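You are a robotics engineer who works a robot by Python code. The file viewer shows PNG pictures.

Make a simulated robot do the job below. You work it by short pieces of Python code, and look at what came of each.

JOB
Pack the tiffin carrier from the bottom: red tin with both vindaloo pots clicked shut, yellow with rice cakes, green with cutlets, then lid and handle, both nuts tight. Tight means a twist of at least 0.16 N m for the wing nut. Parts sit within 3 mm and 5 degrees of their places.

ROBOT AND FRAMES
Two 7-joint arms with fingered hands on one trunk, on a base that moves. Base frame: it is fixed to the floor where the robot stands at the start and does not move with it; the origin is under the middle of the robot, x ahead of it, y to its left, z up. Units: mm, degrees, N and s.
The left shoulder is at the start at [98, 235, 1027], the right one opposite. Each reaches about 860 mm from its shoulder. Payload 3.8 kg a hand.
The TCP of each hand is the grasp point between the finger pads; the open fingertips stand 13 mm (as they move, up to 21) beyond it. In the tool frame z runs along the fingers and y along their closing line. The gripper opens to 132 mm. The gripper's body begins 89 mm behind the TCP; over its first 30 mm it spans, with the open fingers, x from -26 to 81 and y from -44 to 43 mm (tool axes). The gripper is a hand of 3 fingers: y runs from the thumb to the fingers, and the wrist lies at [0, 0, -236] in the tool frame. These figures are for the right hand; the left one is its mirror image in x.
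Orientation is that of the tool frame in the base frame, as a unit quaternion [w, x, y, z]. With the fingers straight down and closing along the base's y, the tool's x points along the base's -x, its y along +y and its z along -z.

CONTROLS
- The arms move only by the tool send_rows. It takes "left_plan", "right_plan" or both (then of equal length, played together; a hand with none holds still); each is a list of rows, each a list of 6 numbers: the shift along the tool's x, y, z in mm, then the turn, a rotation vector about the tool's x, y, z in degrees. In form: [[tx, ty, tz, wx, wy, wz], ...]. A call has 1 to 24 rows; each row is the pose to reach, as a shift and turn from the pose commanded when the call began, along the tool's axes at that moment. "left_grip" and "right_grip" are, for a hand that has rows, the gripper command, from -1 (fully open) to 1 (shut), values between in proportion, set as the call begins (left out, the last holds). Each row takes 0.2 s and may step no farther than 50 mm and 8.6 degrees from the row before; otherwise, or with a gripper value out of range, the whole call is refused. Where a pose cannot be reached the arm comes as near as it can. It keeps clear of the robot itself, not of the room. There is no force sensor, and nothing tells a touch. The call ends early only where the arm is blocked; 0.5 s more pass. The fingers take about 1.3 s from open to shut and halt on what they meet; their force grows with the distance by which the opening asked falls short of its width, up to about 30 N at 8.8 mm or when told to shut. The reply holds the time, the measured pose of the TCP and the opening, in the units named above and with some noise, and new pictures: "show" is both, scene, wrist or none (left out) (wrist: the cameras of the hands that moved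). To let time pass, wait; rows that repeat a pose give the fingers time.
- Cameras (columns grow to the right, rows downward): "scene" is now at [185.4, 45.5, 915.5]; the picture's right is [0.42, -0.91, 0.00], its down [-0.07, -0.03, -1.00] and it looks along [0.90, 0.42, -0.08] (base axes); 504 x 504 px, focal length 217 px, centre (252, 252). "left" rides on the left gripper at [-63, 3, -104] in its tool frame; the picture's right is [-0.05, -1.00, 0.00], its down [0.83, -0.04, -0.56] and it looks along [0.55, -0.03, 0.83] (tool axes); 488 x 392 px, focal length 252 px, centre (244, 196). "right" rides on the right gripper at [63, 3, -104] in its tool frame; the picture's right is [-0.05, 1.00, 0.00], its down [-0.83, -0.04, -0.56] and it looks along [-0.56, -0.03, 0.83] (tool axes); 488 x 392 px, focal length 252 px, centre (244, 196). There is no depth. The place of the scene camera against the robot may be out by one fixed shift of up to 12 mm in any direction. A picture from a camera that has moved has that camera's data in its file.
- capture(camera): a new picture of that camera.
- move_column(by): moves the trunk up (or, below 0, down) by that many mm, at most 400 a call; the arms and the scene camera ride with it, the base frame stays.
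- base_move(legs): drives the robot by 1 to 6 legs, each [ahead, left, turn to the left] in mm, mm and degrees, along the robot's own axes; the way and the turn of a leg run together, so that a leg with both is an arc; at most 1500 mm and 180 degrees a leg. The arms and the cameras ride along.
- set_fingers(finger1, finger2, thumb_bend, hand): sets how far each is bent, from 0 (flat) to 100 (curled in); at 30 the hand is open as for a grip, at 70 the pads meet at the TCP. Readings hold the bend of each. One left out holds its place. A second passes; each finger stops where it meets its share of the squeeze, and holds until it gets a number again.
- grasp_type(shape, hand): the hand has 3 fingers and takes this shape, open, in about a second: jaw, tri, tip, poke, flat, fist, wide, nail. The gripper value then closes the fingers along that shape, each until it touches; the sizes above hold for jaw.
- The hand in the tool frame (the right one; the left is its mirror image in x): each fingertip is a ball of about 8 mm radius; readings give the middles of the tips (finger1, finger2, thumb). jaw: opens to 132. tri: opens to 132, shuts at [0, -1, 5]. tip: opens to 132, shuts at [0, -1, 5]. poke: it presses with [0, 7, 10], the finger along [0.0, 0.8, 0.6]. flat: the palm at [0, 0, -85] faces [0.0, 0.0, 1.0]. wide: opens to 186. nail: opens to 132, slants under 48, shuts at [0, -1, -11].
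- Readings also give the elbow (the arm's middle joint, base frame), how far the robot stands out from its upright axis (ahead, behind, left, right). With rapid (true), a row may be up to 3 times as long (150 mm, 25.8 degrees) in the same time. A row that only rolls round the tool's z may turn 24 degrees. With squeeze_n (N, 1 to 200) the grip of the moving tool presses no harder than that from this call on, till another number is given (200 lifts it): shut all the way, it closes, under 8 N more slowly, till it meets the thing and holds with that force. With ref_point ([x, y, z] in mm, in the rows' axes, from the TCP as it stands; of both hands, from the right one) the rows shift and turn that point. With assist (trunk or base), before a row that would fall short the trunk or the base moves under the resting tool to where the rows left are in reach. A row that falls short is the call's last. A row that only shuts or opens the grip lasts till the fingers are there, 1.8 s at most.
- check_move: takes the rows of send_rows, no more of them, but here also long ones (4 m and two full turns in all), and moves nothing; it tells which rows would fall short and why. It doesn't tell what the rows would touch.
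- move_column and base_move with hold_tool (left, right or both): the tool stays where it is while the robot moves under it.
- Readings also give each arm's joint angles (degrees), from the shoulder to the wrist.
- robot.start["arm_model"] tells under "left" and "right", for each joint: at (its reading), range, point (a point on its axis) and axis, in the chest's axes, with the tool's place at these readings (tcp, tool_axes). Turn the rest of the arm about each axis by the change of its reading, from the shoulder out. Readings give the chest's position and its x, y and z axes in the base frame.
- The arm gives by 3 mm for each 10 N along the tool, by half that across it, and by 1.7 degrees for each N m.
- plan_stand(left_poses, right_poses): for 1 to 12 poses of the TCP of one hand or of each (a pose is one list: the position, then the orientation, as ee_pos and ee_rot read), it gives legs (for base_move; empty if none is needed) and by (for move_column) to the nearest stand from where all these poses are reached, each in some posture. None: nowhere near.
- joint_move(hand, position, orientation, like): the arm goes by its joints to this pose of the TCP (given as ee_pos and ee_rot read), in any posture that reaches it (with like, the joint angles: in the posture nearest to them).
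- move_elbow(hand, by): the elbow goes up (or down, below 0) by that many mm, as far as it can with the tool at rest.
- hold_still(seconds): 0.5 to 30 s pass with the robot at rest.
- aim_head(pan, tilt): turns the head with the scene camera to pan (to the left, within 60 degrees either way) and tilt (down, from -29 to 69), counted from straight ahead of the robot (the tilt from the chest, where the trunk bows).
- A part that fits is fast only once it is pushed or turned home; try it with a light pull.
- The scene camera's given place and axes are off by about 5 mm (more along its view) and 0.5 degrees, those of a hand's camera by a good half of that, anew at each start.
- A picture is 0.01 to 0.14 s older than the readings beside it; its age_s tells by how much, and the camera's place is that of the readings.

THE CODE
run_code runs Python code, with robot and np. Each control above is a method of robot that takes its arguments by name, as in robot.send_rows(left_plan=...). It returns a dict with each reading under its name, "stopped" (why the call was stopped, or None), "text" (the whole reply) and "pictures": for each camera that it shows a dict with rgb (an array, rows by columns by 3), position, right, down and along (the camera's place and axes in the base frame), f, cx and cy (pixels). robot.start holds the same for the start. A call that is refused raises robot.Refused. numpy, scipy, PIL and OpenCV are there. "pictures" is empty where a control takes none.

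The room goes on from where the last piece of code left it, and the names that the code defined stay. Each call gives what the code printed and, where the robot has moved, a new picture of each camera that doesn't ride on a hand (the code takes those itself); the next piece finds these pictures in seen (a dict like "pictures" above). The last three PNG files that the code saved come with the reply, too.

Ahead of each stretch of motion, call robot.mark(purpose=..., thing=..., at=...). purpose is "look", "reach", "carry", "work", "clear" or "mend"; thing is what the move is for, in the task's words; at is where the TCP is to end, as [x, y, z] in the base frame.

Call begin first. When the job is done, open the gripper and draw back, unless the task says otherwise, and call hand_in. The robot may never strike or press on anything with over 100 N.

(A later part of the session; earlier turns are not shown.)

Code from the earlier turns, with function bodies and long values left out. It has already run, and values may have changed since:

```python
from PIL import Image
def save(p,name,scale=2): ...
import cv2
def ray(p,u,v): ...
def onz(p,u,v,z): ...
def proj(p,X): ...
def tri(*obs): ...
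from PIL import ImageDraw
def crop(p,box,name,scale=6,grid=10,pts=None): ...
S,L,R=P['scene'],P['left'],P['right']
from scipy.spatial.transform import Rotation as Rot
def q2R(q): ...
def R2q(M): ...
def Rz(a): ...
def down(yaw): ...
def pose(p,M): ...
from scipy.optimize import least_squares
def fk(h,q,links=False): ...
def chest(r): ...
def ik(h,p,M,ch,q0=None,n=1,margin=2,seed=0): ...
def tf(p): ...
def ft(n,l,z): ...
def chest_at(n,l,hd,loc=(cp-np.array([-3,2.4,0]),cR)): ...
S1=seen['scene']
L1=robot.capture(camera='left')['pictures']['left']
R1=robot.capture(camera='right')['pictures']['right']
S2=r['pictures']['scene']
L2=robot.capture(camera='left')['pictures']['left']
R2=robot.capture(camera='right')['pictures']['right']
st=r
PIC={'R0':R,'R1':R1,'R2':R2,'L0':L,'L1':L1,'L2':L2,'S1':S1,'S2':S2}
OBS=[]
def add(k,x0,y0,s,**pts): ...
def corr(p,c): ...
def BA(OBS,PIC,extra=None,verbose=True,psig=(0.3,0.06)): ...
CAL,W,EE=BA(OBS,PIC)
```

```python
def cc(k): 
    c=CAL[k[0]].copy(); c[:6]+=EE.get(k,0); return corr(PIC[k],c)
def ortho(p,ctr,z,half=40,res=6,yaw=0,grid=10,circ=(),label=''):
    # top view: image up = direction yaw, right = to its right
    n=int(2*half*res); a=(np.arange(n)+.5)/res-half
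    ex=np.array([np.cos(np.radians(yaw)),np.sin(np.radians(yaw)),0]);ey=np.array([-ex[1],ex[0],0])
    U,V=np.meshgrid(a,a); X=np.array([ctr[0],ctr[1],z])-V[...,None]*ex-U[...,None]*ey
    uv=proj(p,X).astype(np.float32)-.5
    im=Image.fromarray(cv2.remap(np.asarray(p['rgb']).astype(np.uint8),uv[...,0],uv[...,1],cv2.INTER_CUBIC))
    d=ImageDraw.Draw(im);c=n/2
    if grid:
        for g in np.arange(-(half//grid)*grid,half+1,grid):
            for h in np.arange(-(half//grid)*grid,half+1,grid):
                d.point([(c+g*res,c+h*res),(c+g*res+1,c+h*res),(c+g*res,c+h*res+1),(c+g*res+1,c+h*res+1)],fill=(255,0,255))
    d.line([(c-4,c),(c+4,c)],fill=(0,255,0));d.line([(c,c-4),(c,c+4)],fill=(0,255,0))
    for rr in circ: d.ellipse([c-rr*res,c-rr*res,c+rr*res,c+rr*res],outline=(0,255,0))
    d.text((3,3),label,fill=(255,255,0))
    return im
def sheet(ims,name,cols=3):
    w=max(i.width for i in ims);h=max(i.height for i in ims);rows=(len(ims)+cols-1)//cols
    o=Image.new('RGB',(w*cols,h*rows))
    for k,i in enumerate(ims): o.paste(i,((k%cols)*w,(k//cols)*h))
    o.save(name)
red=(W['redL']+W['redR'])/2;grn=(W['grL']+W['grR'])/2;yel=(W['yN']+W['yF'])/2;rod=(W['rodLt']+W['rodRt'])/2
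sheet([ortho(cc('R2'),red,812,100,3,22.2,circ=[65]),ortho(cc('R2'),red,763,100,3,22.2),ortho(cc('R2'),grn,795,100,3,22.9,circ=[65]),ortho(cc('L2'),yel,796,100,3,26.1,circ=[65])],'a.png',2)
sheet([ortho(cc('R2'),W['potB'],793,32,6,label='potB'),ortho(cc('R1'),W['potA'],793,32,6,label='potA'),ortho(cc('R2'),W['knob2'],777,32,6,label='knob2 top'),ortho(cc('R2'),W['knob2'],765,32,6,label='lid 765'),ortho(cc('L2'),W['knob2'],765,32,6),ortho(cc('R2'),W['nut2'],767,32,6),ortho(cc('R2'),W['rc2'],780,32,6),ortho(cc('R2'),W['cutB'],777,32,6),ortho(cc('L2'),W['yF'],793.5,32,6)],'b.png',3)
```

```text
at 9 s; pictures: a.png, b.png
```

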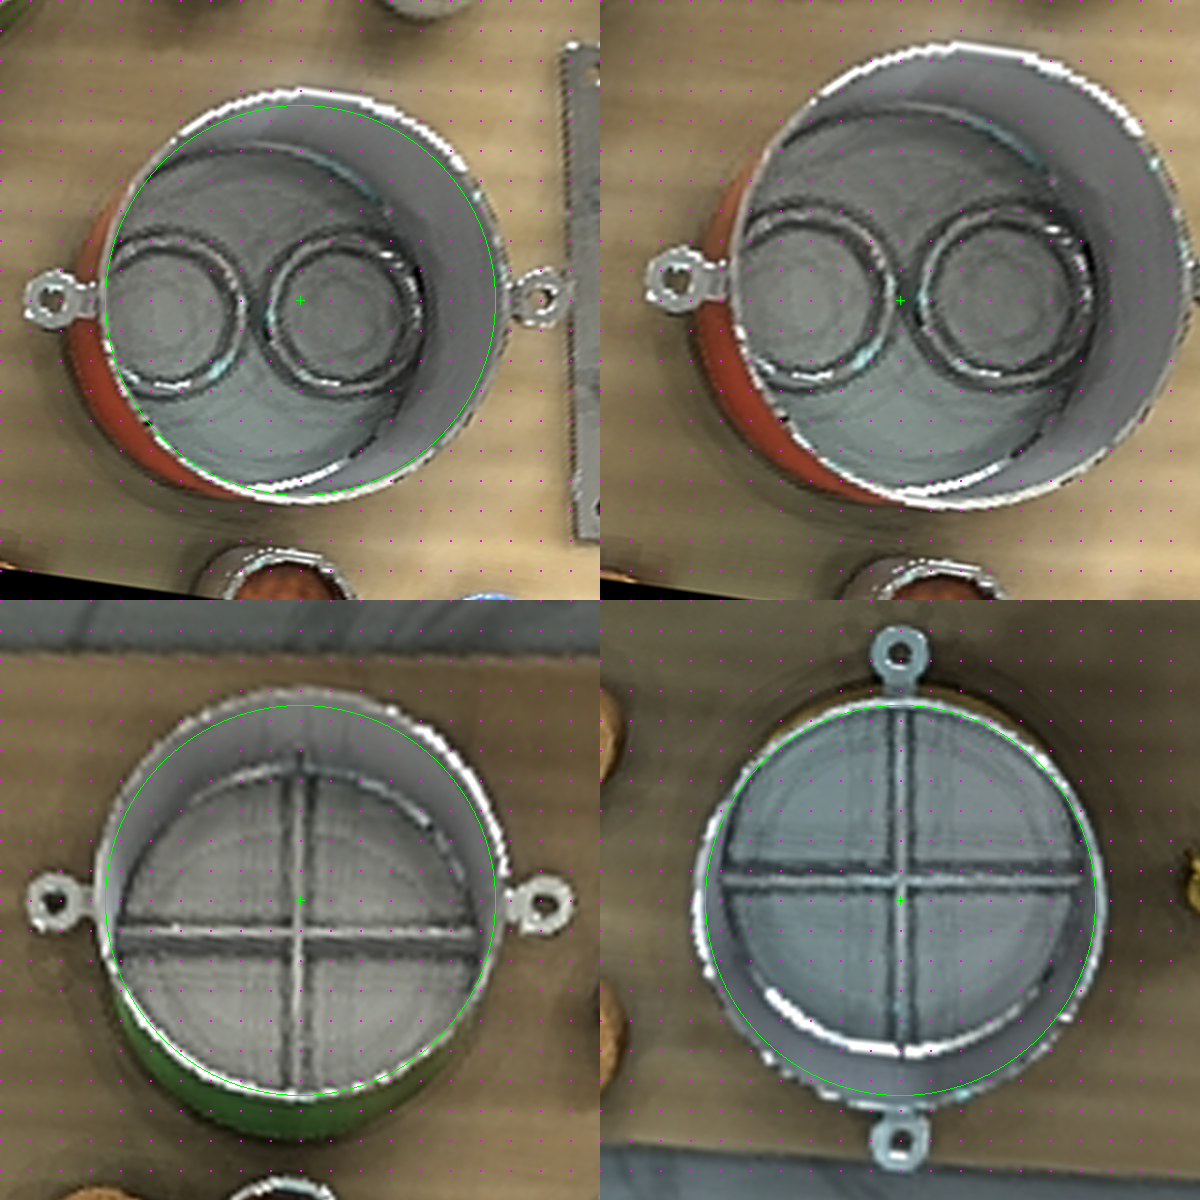

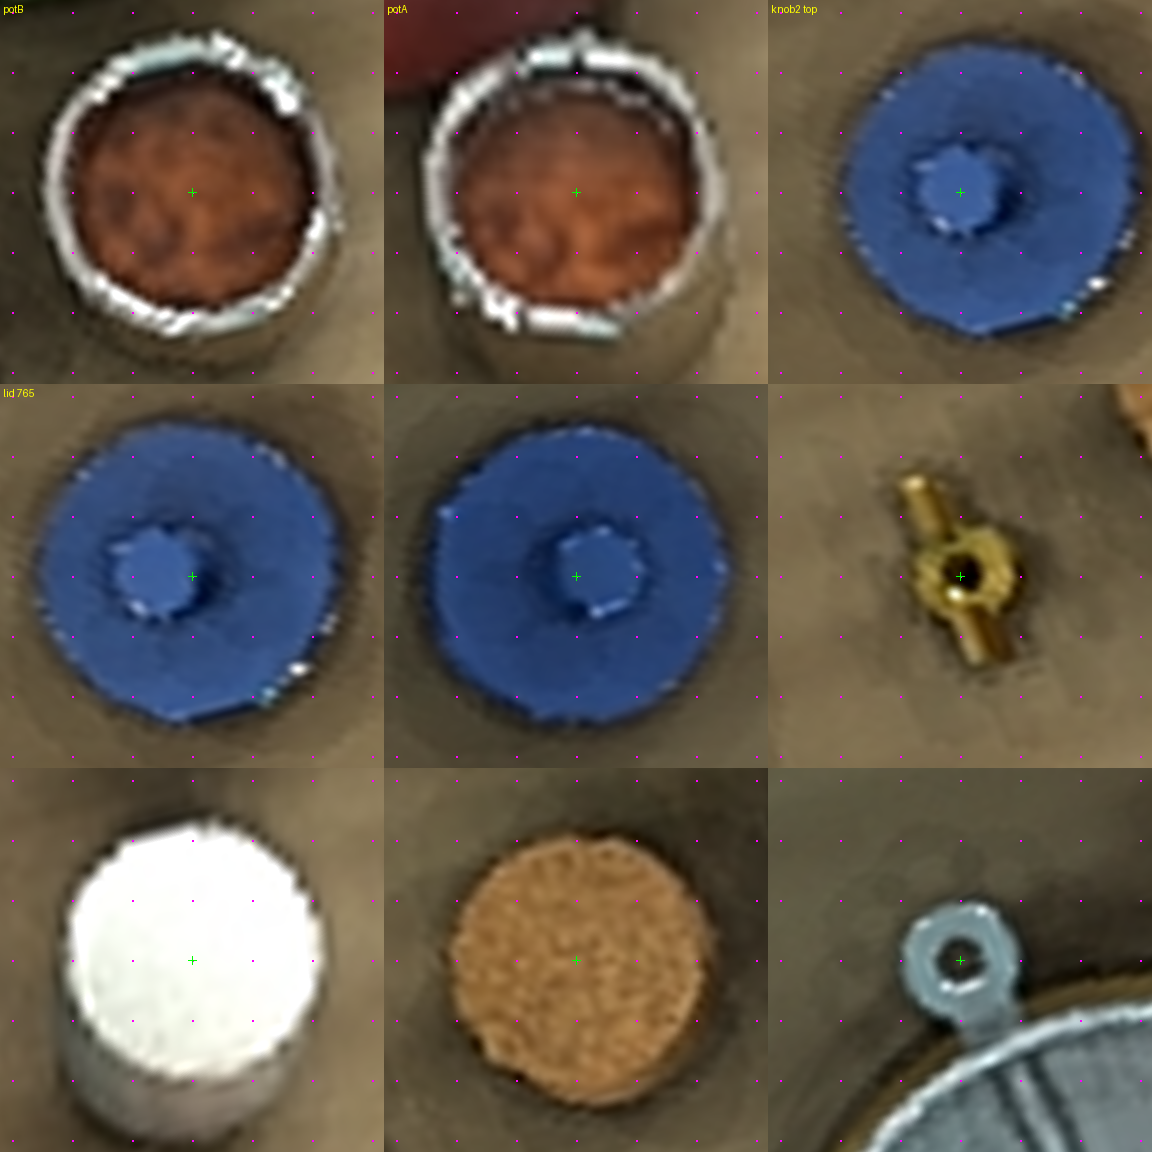

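```python
def chest_loc(col):
    a=col/100; pit=30.93+(20.33-30.93)*a
    return np.array([54.3+(24.0-54.3)*a,-2,1025.4+100*a]),Rot.from_euler('y',pit,degrees=True).as_matrix()
def ori(yaw,tilt=0,tdir=None):
    # fingers lean toward direction tdir (default: yaw) by tilt
    if tdir is None: tdir=yaw
    ax=np.array([np.sin(np.radians(tdir)),-np.cos(np.radians(tdir)),0])
    return Rot.from_rotvec(ax*np.radians(tilt)).as_matrix()@down(yaw)
print(ori(0,20)[:,2])
qL=np.array(st['left_joint angles']);qR=np.array(st['right_joint angles'])
Q={'left':qL,'right':qR}
tests=[('right',(736,391,800),ori(55)),('right',(736,391,950),ori(55)),('right',(751,310,955),ori(10)),('right',(950,-7,778),ori(10)),('right',(950,-7,778),ori(10,15)),('right',(580,61,775),ori(22)),
('left',(736,391,840),ori(-35)),('left',(736,391,950),ori(-35)),('left',(721.5,472,955),ori(10)),('left',(650,589,775),ori(20)),('left',(373,518,775),ori(22))]
for col in (0,50):
  for lb,hd in ((15,16.6),(50,22.4),(80,22.4),(50,27),(80,27),(110,22.4)):
    ch=chest_at(203,lb,hd,chest_loc(col))
    out=[ik(h,p,M,ch,Q[h],n=2) for h,p,M in tests]
    print(col,lb,hd,[(round(e),int(q[3])) for e,q in out])
```

```text
[ 0.34202014  0.         -0.93969262]
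0 15 16.6 [(5, 10), (15, 10), (0, 41), (0, 32), (0, 66), (0, 135), (0, 75), (0, 67), (0, 67), (0, 82), (0, 141)]
0 50 22.4 [(0, 48), (0, 36), (0, 61), (0, 42), (0, 70), (0, 141), (0, 61), (0, 52), (0, 54), (0, 76), (0, 139)]
0 80 22.4 [(0, 55), (0, 45), (0, 65), (0, 34), (0, 66), (0, 141), (0, 56), (0, 46), (0, 51), (0, 76), (0, 140)]
0 50 27 [(0, 59), (0, 49), (0, 69), (0, 50), (0, 75), (0, 140), (0, 51), (0, 40), (0, 44), (0, 70), (0, 140)]
0 80 27 [(0, 64), (0, 55), (0, 72), (0, 44), (0, 71), (0, 140), (0, 45), (0, 32), (0, 39), (0, 70), (0, 141)]
0 110 22.4 [(0, 60), (0, 51), (0, 68), (0, 20), (0, 62), (0, 141), (0, 49), (0, 38), (0, 46), (0, 76), (0, 139)]
50 15 16.6 [(14, 10), (17, 10), (0, 39), (5, 10), (0, 57), (0, 130), (0, 70), (0, 66), (0, 66), (0, 76), (0, 141)]
50 50 22.4 [(0, 38), (0, 33), (0, 60), (0, 25), (0, 63), (0, 137), (0, 55), (0, 50), (0, 53), (0, 69), (0, 139)]
50 80 22.4 [(0, 46), (0, 42), (0, 64), (3, 10), (0, 58), (0, 137), (0, 49), (0, 44), (0, 49), (0, 69), (0, 140)]
50 50 27 [(0, 50), (0, 47), (0, 68), (0, 40), (0, 69), (0, 141), (0, 44), (0, 38), (0, 42), (0, 62), (0, 135)]
50 80 27 [(0, 57), (0, 54), (0, 71), (0, 31), (0, 65), (0, 141), (0, 36), (0, 28), (0, 36), (0, 62), (0, 136)]
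50 110 22.4 [(0, 52), (0, 49), (0, 67), (9, 10), (0, 53), (0, 136), (0, 41), (0, 35), (0, 44), (0, 69), (0, 140)]
at 9 s; pictures: none, as the robot has not moved
```

```python
robot.mark(purpose='reach',thing='tiffin carrier parts',at=[645,250,1050])
r=robot.base_move(legs=[[-3,40,8.0]])
print(r['stopped'],r['robot x, y, heading'])
R3=robot.capture(camera='right')['pictures']['right'];L3=robot.capture(camera='left')['pictures']['left']
r=robot.move_column(by=-55)
print(r['text']); st=r
R4=robot.capture(camera='right')['pictures']['right'];L4=robot.capture(camera='left')['pictures']['left']
save(R4,'a.png');save(L4,'b.png')
```

```text
None [163.8, 126.5, 25.1]
clock: 12.1
left_ee_pos: [456.6, 539.1, 1034.9]
left_ee_rot: [0.004, -0.217, 0.976, 0.0]
left_width: 132.2
left_shape: jaw
left_bend: [30.0, 30.0, 30.0]
left_fingertips: [[-12.6, 74.4, 5.4], [11.6, 74.3, 5.1], [-0.4, -75.3, 3.2]]
left_joint angles: [107.0, 78.8, -41.3, 110.6, -70.2, 115.4, -26.4]
left_elbow: [230.3, 680.5, 1133.6]
right_ee_pos: [646.1, 247.2, 1052.2]
right_ee_rot: [0.003, -0.217, 0.976, 0.002]
right_width: 131.8
right_shape: jaw
right_bend: [30.0, 30.0, 30.0]
right_fingertips: [[12.1, 73.9, 5.0], [-11.9, 73.7, 5.2], [-0.3, -74.6, 3.7]]
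right_joint angles: [122.4, 51.7, -53.0, 92.5, 103.9, -115.2, -16.5]
right_elbow: [656.5, -22.3, 1154.8]
trunk travel left (down, up): [-368.0, 113.0]
robot x, y, heading: [163.7, 126.6, 25.1]
stands out: [533.0, 280.0, 550.0, 414.0]
chest position: [202.7, 142.3, 1068.1]
chest axes: [[0.8045, 0.3749, -0.4608], [-0.4224, 0.9064, 0.0], [0.4177, 0.1946, 0.8875]]
head pan, tilt: [0.0, 39.9]
at 12 s; pictures: scene, a.png, b.png
```

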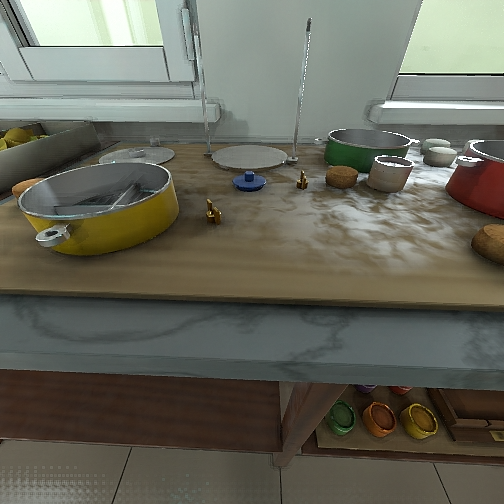

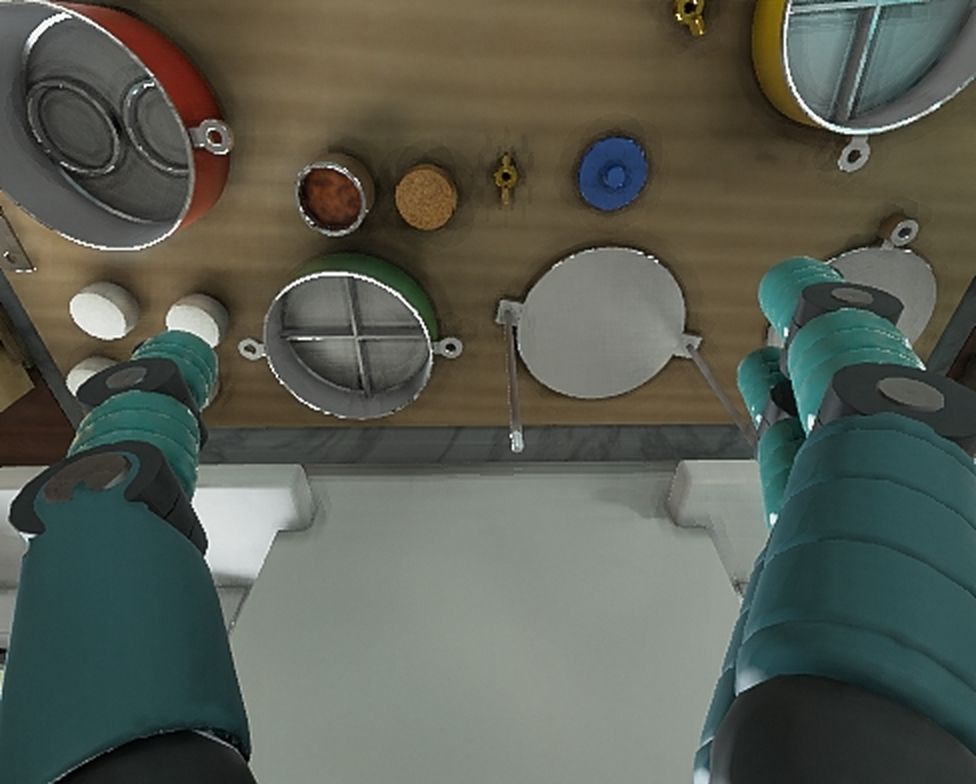

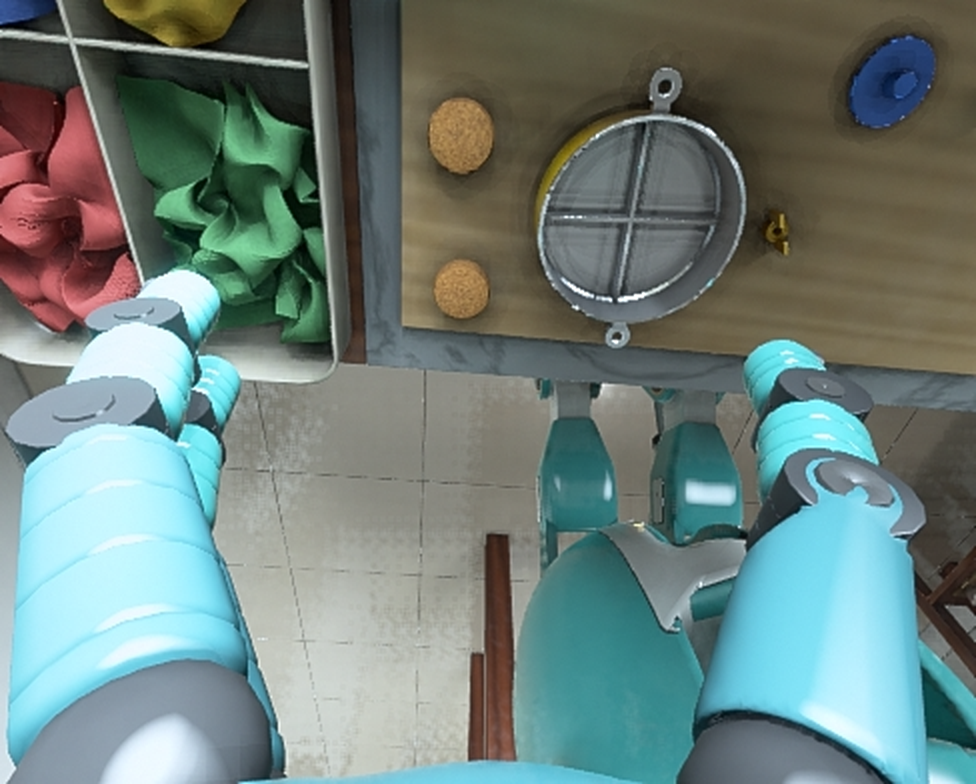

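```python
from scipy.spatial.transform import Slerp
S4=seen['scene']
def meas(r,h): return np.array(r[h+'_ee_pos'],float),q2R(r[h+'_ee_rot'])
def cur(h):
    r=robot.capture(camera=h); return r
print(robot.capture(camera='right').keys())
CMD={h:meas(st,h) for h in ('left','right')}
def sample(start,wps,vmax=42,acc=14,vend=5,rad=35,v0=10):
    Ps=[np.array(start[0],float)]+[np.array(w[0],float) for w in wps]
    Rs=[start[1]]
    for w in wps: Rs.append(Rs[-1] if w[1] is None else w[1])
    K=42/8.0
    segL=[max(np.linalg.norm(Ps[i+1]-Ps[i]),K*np.degrees(Rot.from_matrix(Rs[i].T@Rs[i+1]).magnitude()),1e-3) for i in range(len(wps))]
    S=np.r_[0,np.cumsum(segL)]; Ps=np.array(Ps); qs=Rot.from_matrix(Rs).as_quat()
    sl=Slerp(S,Rot.from_matrix(Rs))
    def lin(s): return np.array([np.interp(s,S,Ps[:,k]) for k in range(3)]),sl(min(max(s,0),S[-1]))
    rr=[0]+[min(wps[i][2] if len(wps[i])>2 else rad,segL[i]*.5,segL[i+1]*.5) for i in range(len(wps)-1)]+[0]
    def at(s):
        for i in range(1,len(wps)):
            if rr[i]>0 and abs(s-S[i])<rr[i]:
                t=(s-S[i]+rr[i])/(2*rr[i]);a,A=lin(S[i]-rr[i]);b,B=lin(S[i]);c,C=lin(S[i]+rr[i])
                va=(B.inv()*A).as_rotvec();vc=(B.inv()*C).as_rotvec()
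                return (1-t)**2*a+2*t*(1-t)*b+t*t*c,(B*Rot.from_rotvec((1-t)**2*va+t*t*vc)).as_matrix()
        a,A=lin(s);return a,A.as_matrix()
    for n in range(1,200):
        v=np.minimum(np.minimum(v0+acc*np.arange(n),vend+acc*0.6*np.arange(n)[::-1]),vmax)
        if v.sum()>=S[-1]-1e-6: break
    ss=np.cumsum(v)/v.sum()*S[-1]
    return [at(s) for s in ss]
def torows(start,poses):
    p0,M0=start
    return [[float(x) for x in np.r_[M0.T@(p-p0),np.degrees(Rot.from_matrix(M0.T@M).as_rotvec())]] for p,M in poses]
BIAS={h:(np.zeros(3),np.eye(3)) for h in CMD}
def gval(w): return float(np.clip(1-w/66,-1,1))
def yawof(M): return np.degrees(np.arctan2(-M[0,1],M[1,1]))
def report(r,h):
    p,M=meas(r,h); bp,bM=BIAS[h]
    e=p-(CMD[h][0]+bp); er=np.degrees(Rot.from_matrix(M@(bM@CMD[h][1]).T).as_rotvec())
    print(h,'t',r['clock'],'p',p,'yaw %.1f'%yawof(M),'z',M[:,2].round(3),'dev',e.round(1),er.round(1),'w',r[h+'_width'],'tips',r[h+'_fingertips'],'q',np.round(r[h+'_joint angles']),'STOP: '+str(r['stopped']) if r['stopped'] else '')
def rebias(h,r=None):
    p,M=meas(r or st,h); BIAS[h]=(p-CMD[h][0],M@CMD[h][1].T)
def aim(h): return CMD[h][0]+BIAS[h][0],BIAS[h][1]@CMD[h][1]
def unb(h,poses): return [(p-BIAS[h][0],BIAS[h][1].T@M) for p,M in poses]
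def play(plans,grip={},**kw):
    global st
    n=max(len(v) for v in plans.values())
    plans={h:unb(h,list(v)+[v[-1]]*(n-len(v))) for h,v in plans.items()}
    nch=(n+23)//24; sz=(n+nch-1)//nch
    for k in range(0,n,sz):
        a={}
        for h,v in plans.items():
            a[h+'_plan']=torows(CMD[h],v[k:k+sz])
            if k==0 and grip.get(h) is not None: a[h+'_grip']=grip[h]
        r=robot.send_rows(**a,**kw); st=r
        for h,v in plans.items(): CMD[h]=v[k:k+sz][-1]
        if r['stopped']:
            print('STOPPED',r['text'])
            for h in plans:
                CMD[h]=meas(r,h);BIAS[h]=(np.zeros(3),np.eye(3))
            raise RuntimeError(r['stopped'])
    for h in plans: report(r,h)
    return r
def go(h,wps,grip=None,squeeze=None,hold=0,**kw):
    ps=sample(aim(h),wps,**kw); ps+= [ps[-1]]*hold
    return play({h:ps},{h:grip},**({'squeeze_n':squeeze} if squeeze else {}))
def grip(h,g,squeeze=None):
    return play({h:[aim(h)]},{h:g},**({'squeeze_n':squeeze} if squeeze else {}))
def chk(h,wps,start=None,**kw):
    ps=sample(start or aim(h),wps,**kw)
    q=np.array(st[h+'_joint angles']); out=[]
    for p,M in ps:
        e,q=ik(h,p,M,chest(st),q,margin=0.5); out.append((round(e,1),q.round(0)))
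    print(len(ps),'rows; max err',max(o[0] for o in out),'end q',out[-1][1],'min',np.min([o[1] for o in out],0),'max',np.max([o[1] for o in out],0))
    if start is None:
        idx=np.unique(np.linspace(0,len(ps)-1,min(24,len(ps))).round().astype(int))
        print(robot.check_move(**{h+'_plan':torows(CMD[h],unb(h,[ps[i] for i in idx]))})['text'])
def shot(cam,key):
    k=cam[0].upper()+str(key); PIC[k]=robot.capture(camera=cam)['pictures'][cam]; return cc(k)
PIC.update(R3=R3,R4=R4,L3=L3,L4=L4,S4=S4)
chk('right',[((620.5,336.7,830),down(25))])
crop(S4,(170,130,430,240),'a.png',5);crop(S4,(170,0,340,70),'b.png',7)
crop(R4,(130,50,390,240),'c.png',5)
```

```text
dict_keys(['stopped', 'text', 'taken', 'pictures'])
10 rows; max err 0.0 end q [107.  36. -66.  91.  84. -95. -13.] min [ 107.   36.  -66.   91.   84. -114.  -16.] max [122.  51. -54.  96. 103. -95. -13.]
every row is in reach
right fingertips at the last pose, as now bent (base frame): [[578.0, 396.0, 823.0], [600.0, 407.0, 823.0], [652.0, 266.0, 825.0]]
at 12 s; pictures: scene, a.png, b.png, c.png
```

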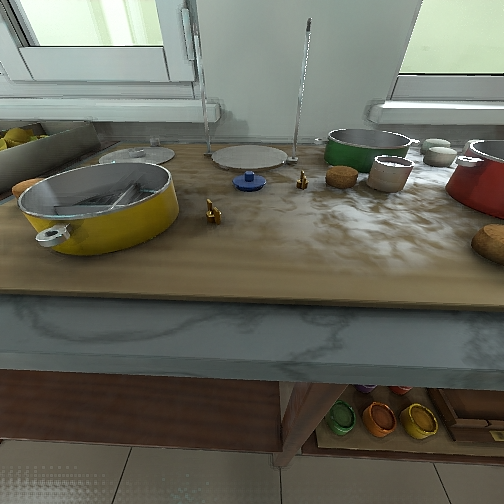

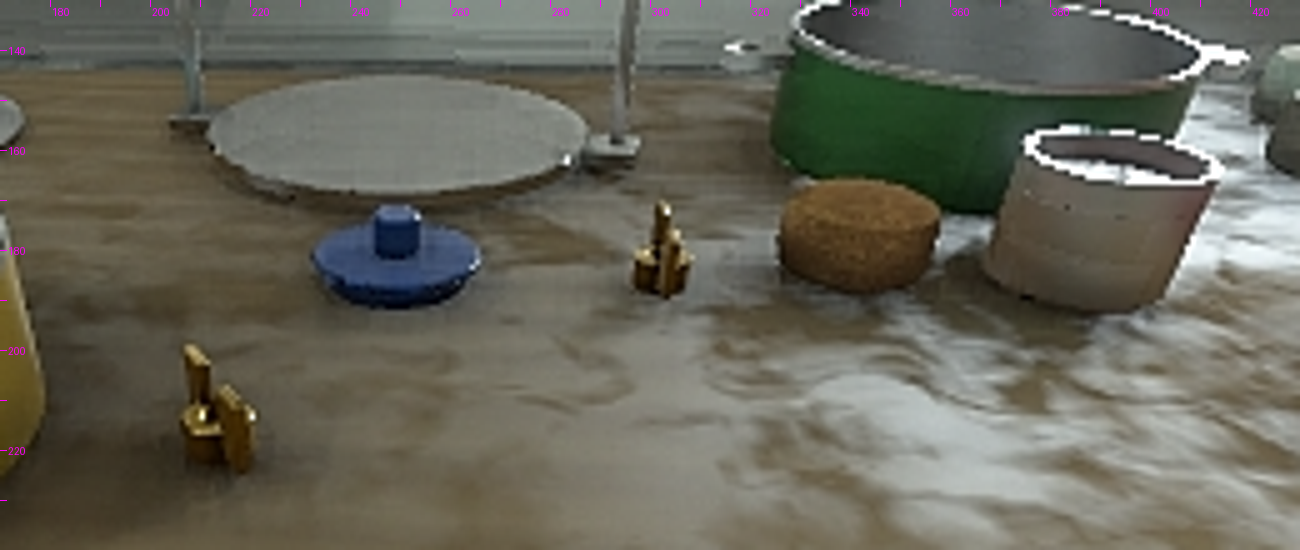

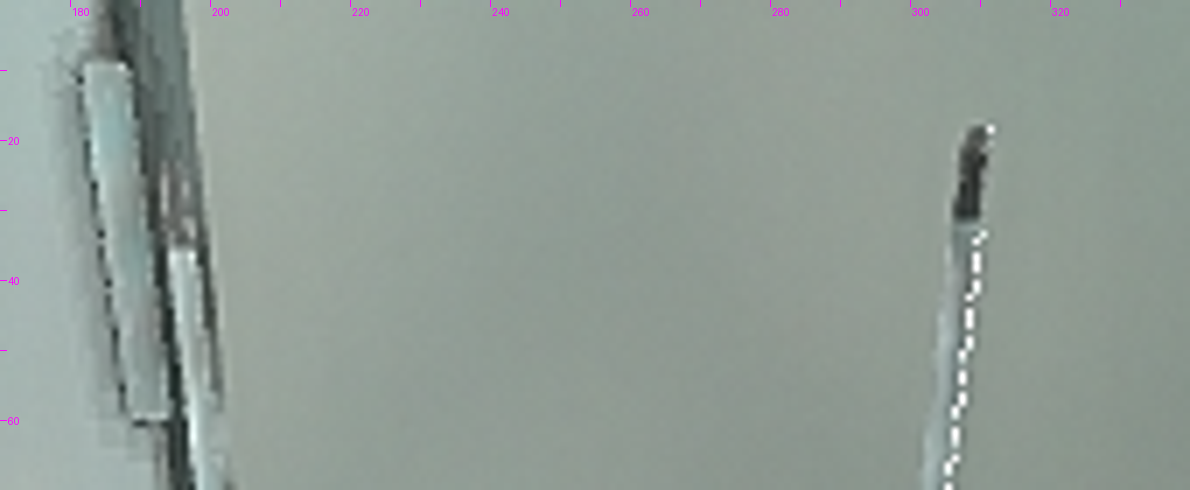

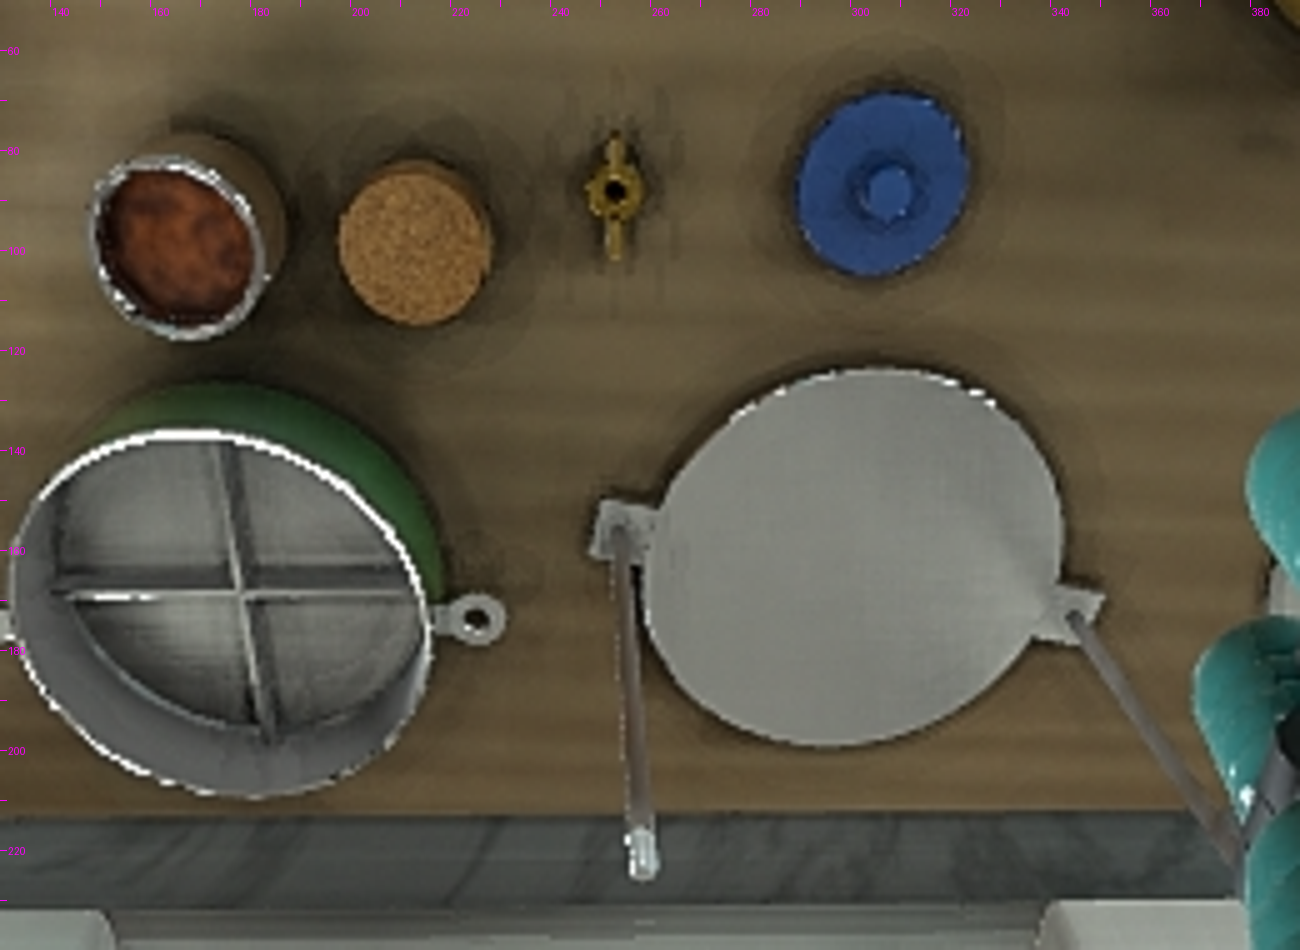

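```python
add('R4',130,50,5,potB=(178,247),cutB=(413,247),nut2=(615,190),knob2=(888,193),grL=(477,619),rodRb=(620,529),rodLb=(1073,615),rodRt=(643,866))
add('S4',170,130,5,knob2=(397,212),cutB=(860,200),potB=(1122,156),grL=(741,47),rodRb=(619,143),rodLb=(197,116))
add('S4',170,0,7,rodRt=(980,127),rodLt=(173,160))
CAL,W,EE=BA(OBS,PIC)
for n in ('knob2','potB','rodRb','rodLb','rodRt','rodLt'): print(n,W[n].round(1))
robot.mark(purpose='reach',thing='vindaloo pot lid',at=[620,335,775])
M=down(25)
k2=W['knob2'].copy()
tgt=k2-M[:,1]*2.5; tgt[2]=812
go('right',[(tgt+[0,0,60],M),(tgt,M)],grip=gval(16))
p=shot('right',5); save(p,'a.png')
```

```text
rms 0.29604764964721103
{'R': array([ 2.26, -0.14,  0.24, -0.02, -0.08,  0.  ]), 'L': array([ 0.15, -0.85, -1.37, -0.1 , -0.13,  0.02]), 'S': array([-0.04, -1.94,  9.17, -0.08,  0.14, -0.06, -0.89, -4.33, -1.87])}
bad [('R0', 'cBR', array([-1.1,  0.6])), ('R1', 'hN', array([0.7, 1. ])), ('S1', 'cutC', array([1.1, 0.1])), ('S4', 'grL', array([1.9, 0. ]))]
knob2 [620.7 336.6 777.2]
potB [705.3 156.9 792.8]
rodRb [750.1 309.7 764. ]
rodLb [721.2 472.8 761.3]
rodRt [749.9 309.4 939.8]
rodLt [720.  470.3 940. ]
right t 14.6 p [619.8 329.8 812. ] yaw 25.0 z [ 0.    -0.002 -1.   ] dev [-1.9 -4.5  0. ] [-0.1 -0.  -0. ] w 15.6 tips [[12.2, 11.1, 4.6], [-12.2, 11.2, 3.8], [0.5, -13.4, 2.4]] q [111.  39. -76.  92.  89. -87. -12.]
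at 15 s; pictures: scene, a.png
```

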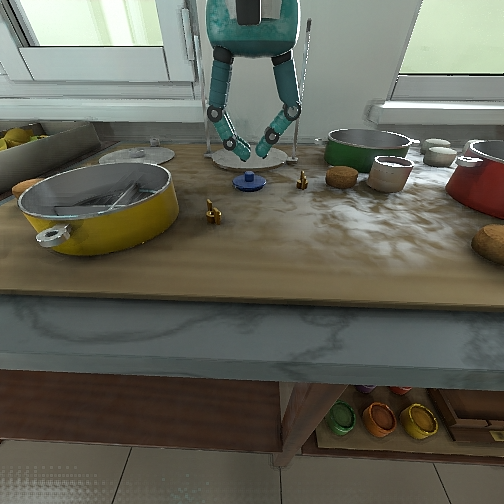

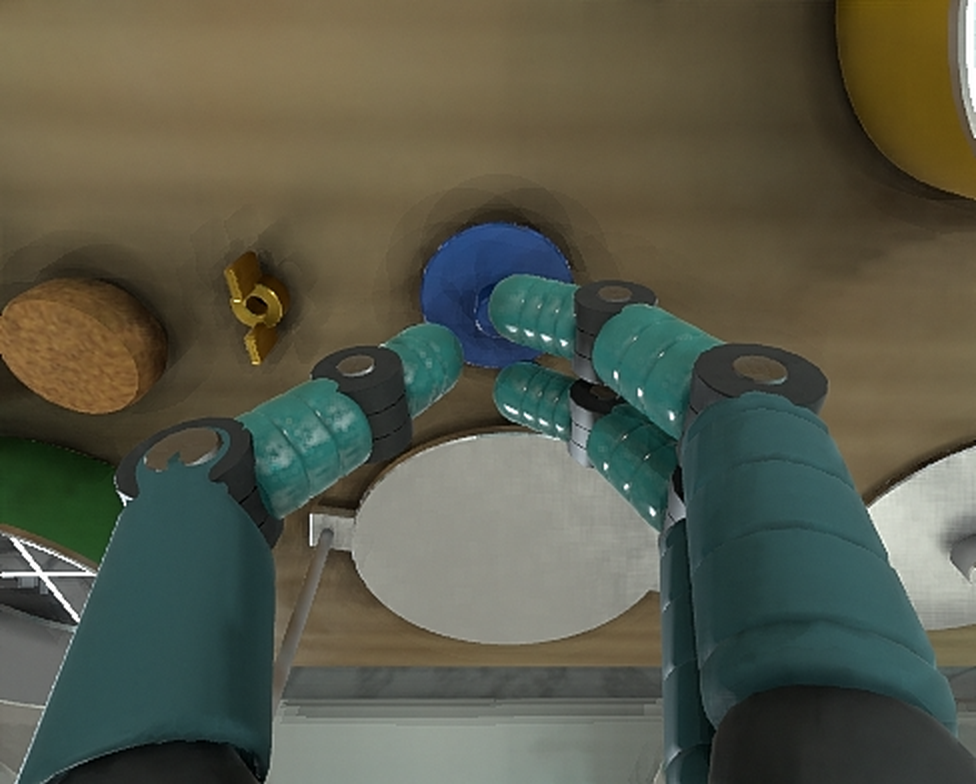

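```python
rebias('right'); print(st['right_bend'])
s=shot('scene',5)
def planeview(p,O,eu,ev,hu,hv,res=6,grid=10):
    a=(np.arange(int((hu[1]-hu[0])*res))+.5)/res+hu[0]; b=(np.arange(int((hv[1]-hv[0])*res))+.5)/res+hv[0]
    U,V=np.meshgrid(a,b);X=np.array(O)+U[...,None]*np.array(eu)+V[...,None]*np.array(ev)
    uv=proj(p,X).astype(np.float32)-.5
    im=Image.fromarray(cv2.remap(np.asarray(p['rgb']).astype(np.uint8),uv[...,0],uv[...,1],cv2.INTER_CUBIC));d=ImageDraw.Draw(im)
    for g in np.arange(np.ceil(hu[0]/grid)*grid,hu[1],grid):
        d.text(((g-hu[0])*res+2,0),'%d'%g,fill=(255,0,255))
        for h in np.arange(np.ceil(hv[0]/grid)*grid,hv[1],grid):
            x,y=(g-hu[0])*res,(h-hv[0])*res; d.rectangle([x-1,y-1,x,y],fill=(255,0,255))
    for h in np.arange(np.ceil(hv[0]/grid)*grid,hv[1],grid): d.text((0,(h-hv[0])*res-5),'%d'%h,fill=(255,0,255))
    return im
tp,tM=meas(st,'right')
planeview(s,tp+tM[:,0]*12,-tM[:,1],tM[:,2],(-80,80),(-140,65),5).save('a.png')
sheet([ortho(p,W['knob2'],765.5,32,8,circ=[7,25]),ortho(p,W['nut2'],765.5,32,8,circ=[8])],'b.png',2)
```

```text
[69.0, 69.0, 66.0]
at 15 s; pictures: a.png, b.png
```

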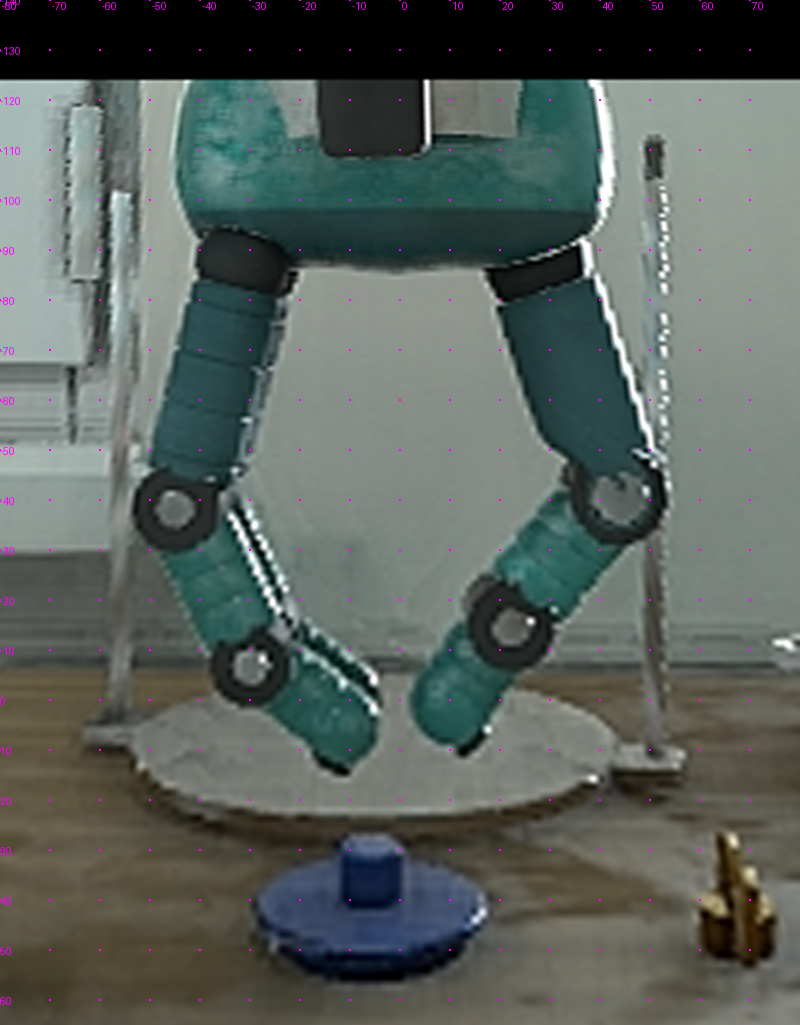

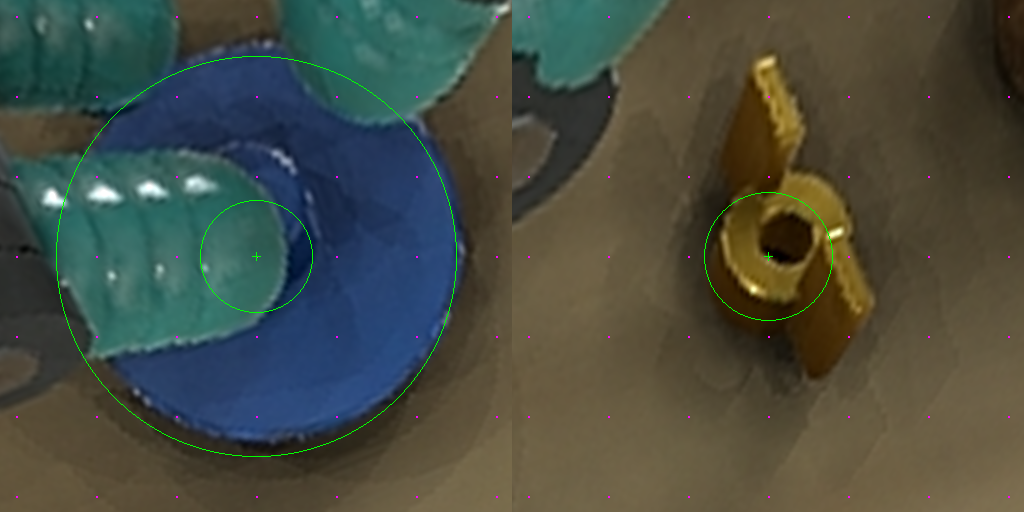

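```python
def circ3(c,r,n=72,M=np.eye(3),a0=0,a1=360):
    a=np.radians(np.linspace(a0,a1,n,endpoint=(a1-a0<360))); return np.array(c)+r*(np.cos(a)[:,None]*M[:,0]+np.sin(a)[:,None]*M[:,1])
def sphere_sil(p,c,r):
    d=np.array(c)-p['position'];D=np.linalg.norm(d);d/=D;u=np.cross(d,[1,.3,.2]);u/=np.linalg.norm(u);v=np.cross(d,u)
    return circ3(np.array(c)-d*r*r/D,r*np.sqrt(1-r*r/D/D),40,np.array([u,v,d]).T)
def tipsW(r,h):
    p,M=meas(r,h); return [p+M@np.array(t) for t in r[h+'_fingertips']]
def over(p,X,name=None,box=None,scale=6,pad=12):
    uv=proj(p,np.vstack(X))
    if box is None:
        H,Wd=p['rgb'].shape[:2]
        box=(max(0,int(uv[:,0].min()-pad)),max(0,int(uv[:,1].min()-pad)),min(Wd,int(uv[:,0].max()+pad)),min(H,int(uv[:,1].max()+pad)))
    return crop(p,box,name or 'tmp_.jpg',scale,pts=uv)
over(p,[sphere_sil(p,t,8) for t in tipsW(st,'right')]+[circ3([*W['knob2'][:2],765.5],25),circ3(W['knob2'],7,24)],'a.png',scale=9)
over(s,[sphere_sil(s,t,8) for t in tipsW(st,'right')]+[circ3([*W['knob2'][:2],765.5],25),circ3(W['knob2'],7,24)],'b.png',scale=14)
```

```text
at 15 s; pictures: a.png, b.png
```

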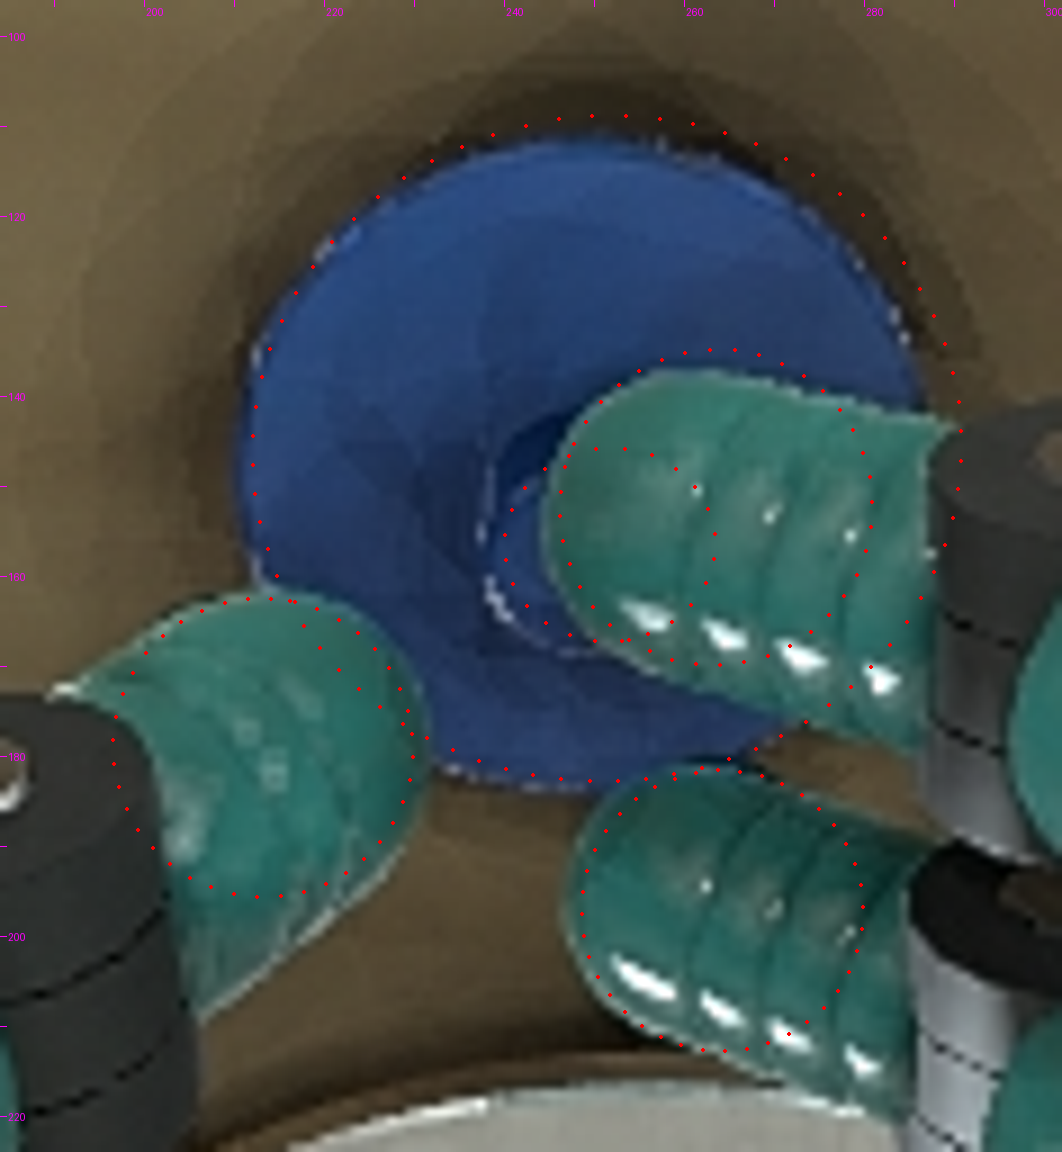

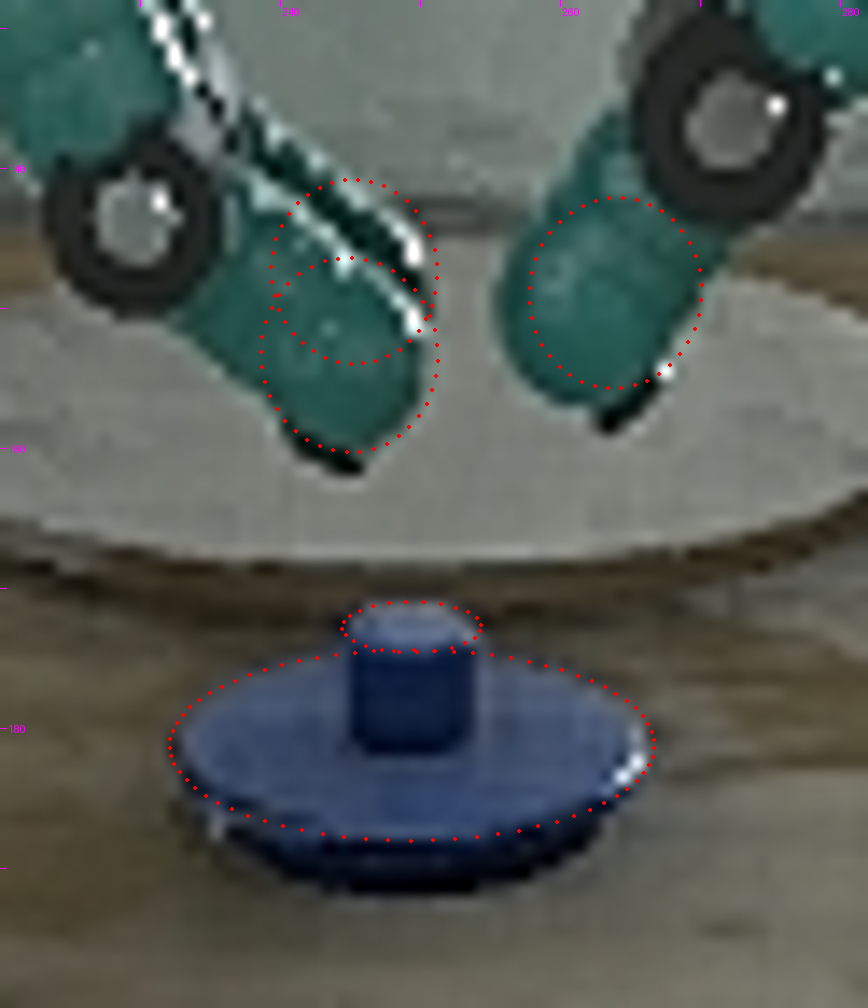

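```python
from scipy.ndimage import map_coordinates, gaussian_filter
def chan(p,kind):
    I=np.asarray(p['rgb']).astype(float)+4;r,g,b=I[...,0],I[...,1],I[...,2];s=r+g+b
    return {'blue':(b-np.maximum(r,g))/s,'lum':np.log(s),'red':(r-g)/s,'teal':(g-r)/s,'gray':s/765,'sat':(I.max(2)-I.min(2))/I.max(2),'rb':(r-b)/s}[kind]
def edges(p,c,r,kind,sign=-1,w=3,n=90,M=np.eye(3),arc=(0,360),thr=0,mask=True):
    # sign -1: channel falls going outward.  returns pixel points
    C=gaussian_filter(chan(p,kind),0.6); T=chan(p,'teal'); B=chan(p,'blue'); out=[]
    t=np.arange(-w,w+.01,0.1)
    for X in circ3(c,1,n,M,*arc):
        d=X-np.array(c); uv=proj(p,np.array(c)+(r+t)[:,None]*d)
        H,Wd=C.shape
        if uv.min()<2 or uv[:,0].max()>Wd-2 or uv[:,1].max()>H-2: continue
        co=[uv[:,1]-.5,uv[:,0]-.5]
        if mask and ((map_coordinates(T,co,order=1)>0.12)&(map_coordinates(B,co,order=1)<0.03)).any(): continue
        v=map_coordinates(C,co,order=3); g=sign*np.gradient(v,t); k=g.argmax()
        if 0<k<len(t)-1 and g[k]>thr: out.append(uv[k])
    return np.array(out)
def bp(p,uv,c,nrm=(0,0,1)):
    d=np.array(p['along'])+np.outer((uv[:,0]-p['cx'])/p['f'],p['right'])+np.outer((uv[:,1]-p['cy'])/p['f'],p['down'])
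    nrm=np.array(nrm); return p['position']+d*(((np.array(c)-p['position'])@nrm)/(d@nrm))[:,None]
def fitc(views,c,r,freez=False,freer=True):
    def un(x): return np.array([x[0],x[1],x[2] if freez else c[2]]),(x[3] if freer else r)
    def f(x):
        C,rr=un(x); return np.concatenate([np.linalg.norm(bp(p,uv,C)-C,axis=1)-rr for p,uv in views]+[1e-4*(x-np.r_[c,r])])
    s=least_squares(f,np.r_[c,r],loss='cauchy',f_scale=0.3); C,rr=un(s.x)
    print('circle',C.round(2),'r %.2f'%rr,'n',[len(v[1]) for v in views],'mad %.2f'%np.median(np.abs(s.fun))); return C,rr
c=np.array([*W['knob2'][:2],765.5]); V={}
for k in ('R2','R3','R4','R5','L2','L3','L4'):
    V[k]=(cc(k),edges(cc(k),c,25,'blue',thr=0.02)); print(k,end=' '); fitc([V[k]],c,25)
```

```text
R2 circle [621.07 336.92 765.5 ] r 25.58 n [90] mad 0.21
R3 circle [620.13 334.48 765.5 ] r 25.82 n [83] mad 0.15
R4 circle [621.64 337.3  765.5 ] r 25.46 n [90] mad 0.11
R5 circle [622.18 335.56 765.5 ] r 25.16 n [56] mad 0.09
L2 circle [620.64 336.57 765.5 ] r 25.64 n [90] mad 0.20
L3 circle [619.88 336.55 765.5 ] r 25.47 n [90] mad 0.19
L4 circle [622.59 336.64 765.5 ] r 25.44 n [90] mad 0.25
at 15 s; pictures: none, as the robot has not moved
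```

```python
M=down(25)
t=np.array([622.2,335.6,0])-M[:,1]*2.2
go('right',[(t+[0,0,797],M),(t+[0,0,781.3],M)],grip=gval(23),vmax=14,rad=8)
p=shot('right',6); s=shot('scene',6)
over(s,[sphere_sil(s,x,8) for x in tipsW(st,'right')]+[circ3([622.2,335.6,765.5],25)],'b.png',scale=14)
crop(p,(170,110,320,260),'a.png',6)
```

```text
right t 15.7 p [624.6 336.  781.1] yaw 25.0 z [ 0.  0. -1.] dev [ 1.5  2.4 -0.2] [-0. -0. -0.] w 22.8 tips [[11.8, 18.8, 5.4], [-11.5, 18.4, 4.6], [-0.2, -19.9, 4.0]] q [108.  37. -77.  90.  86. -85. -14.]
at 16 s; pictures: scene, b.png, a.png
```

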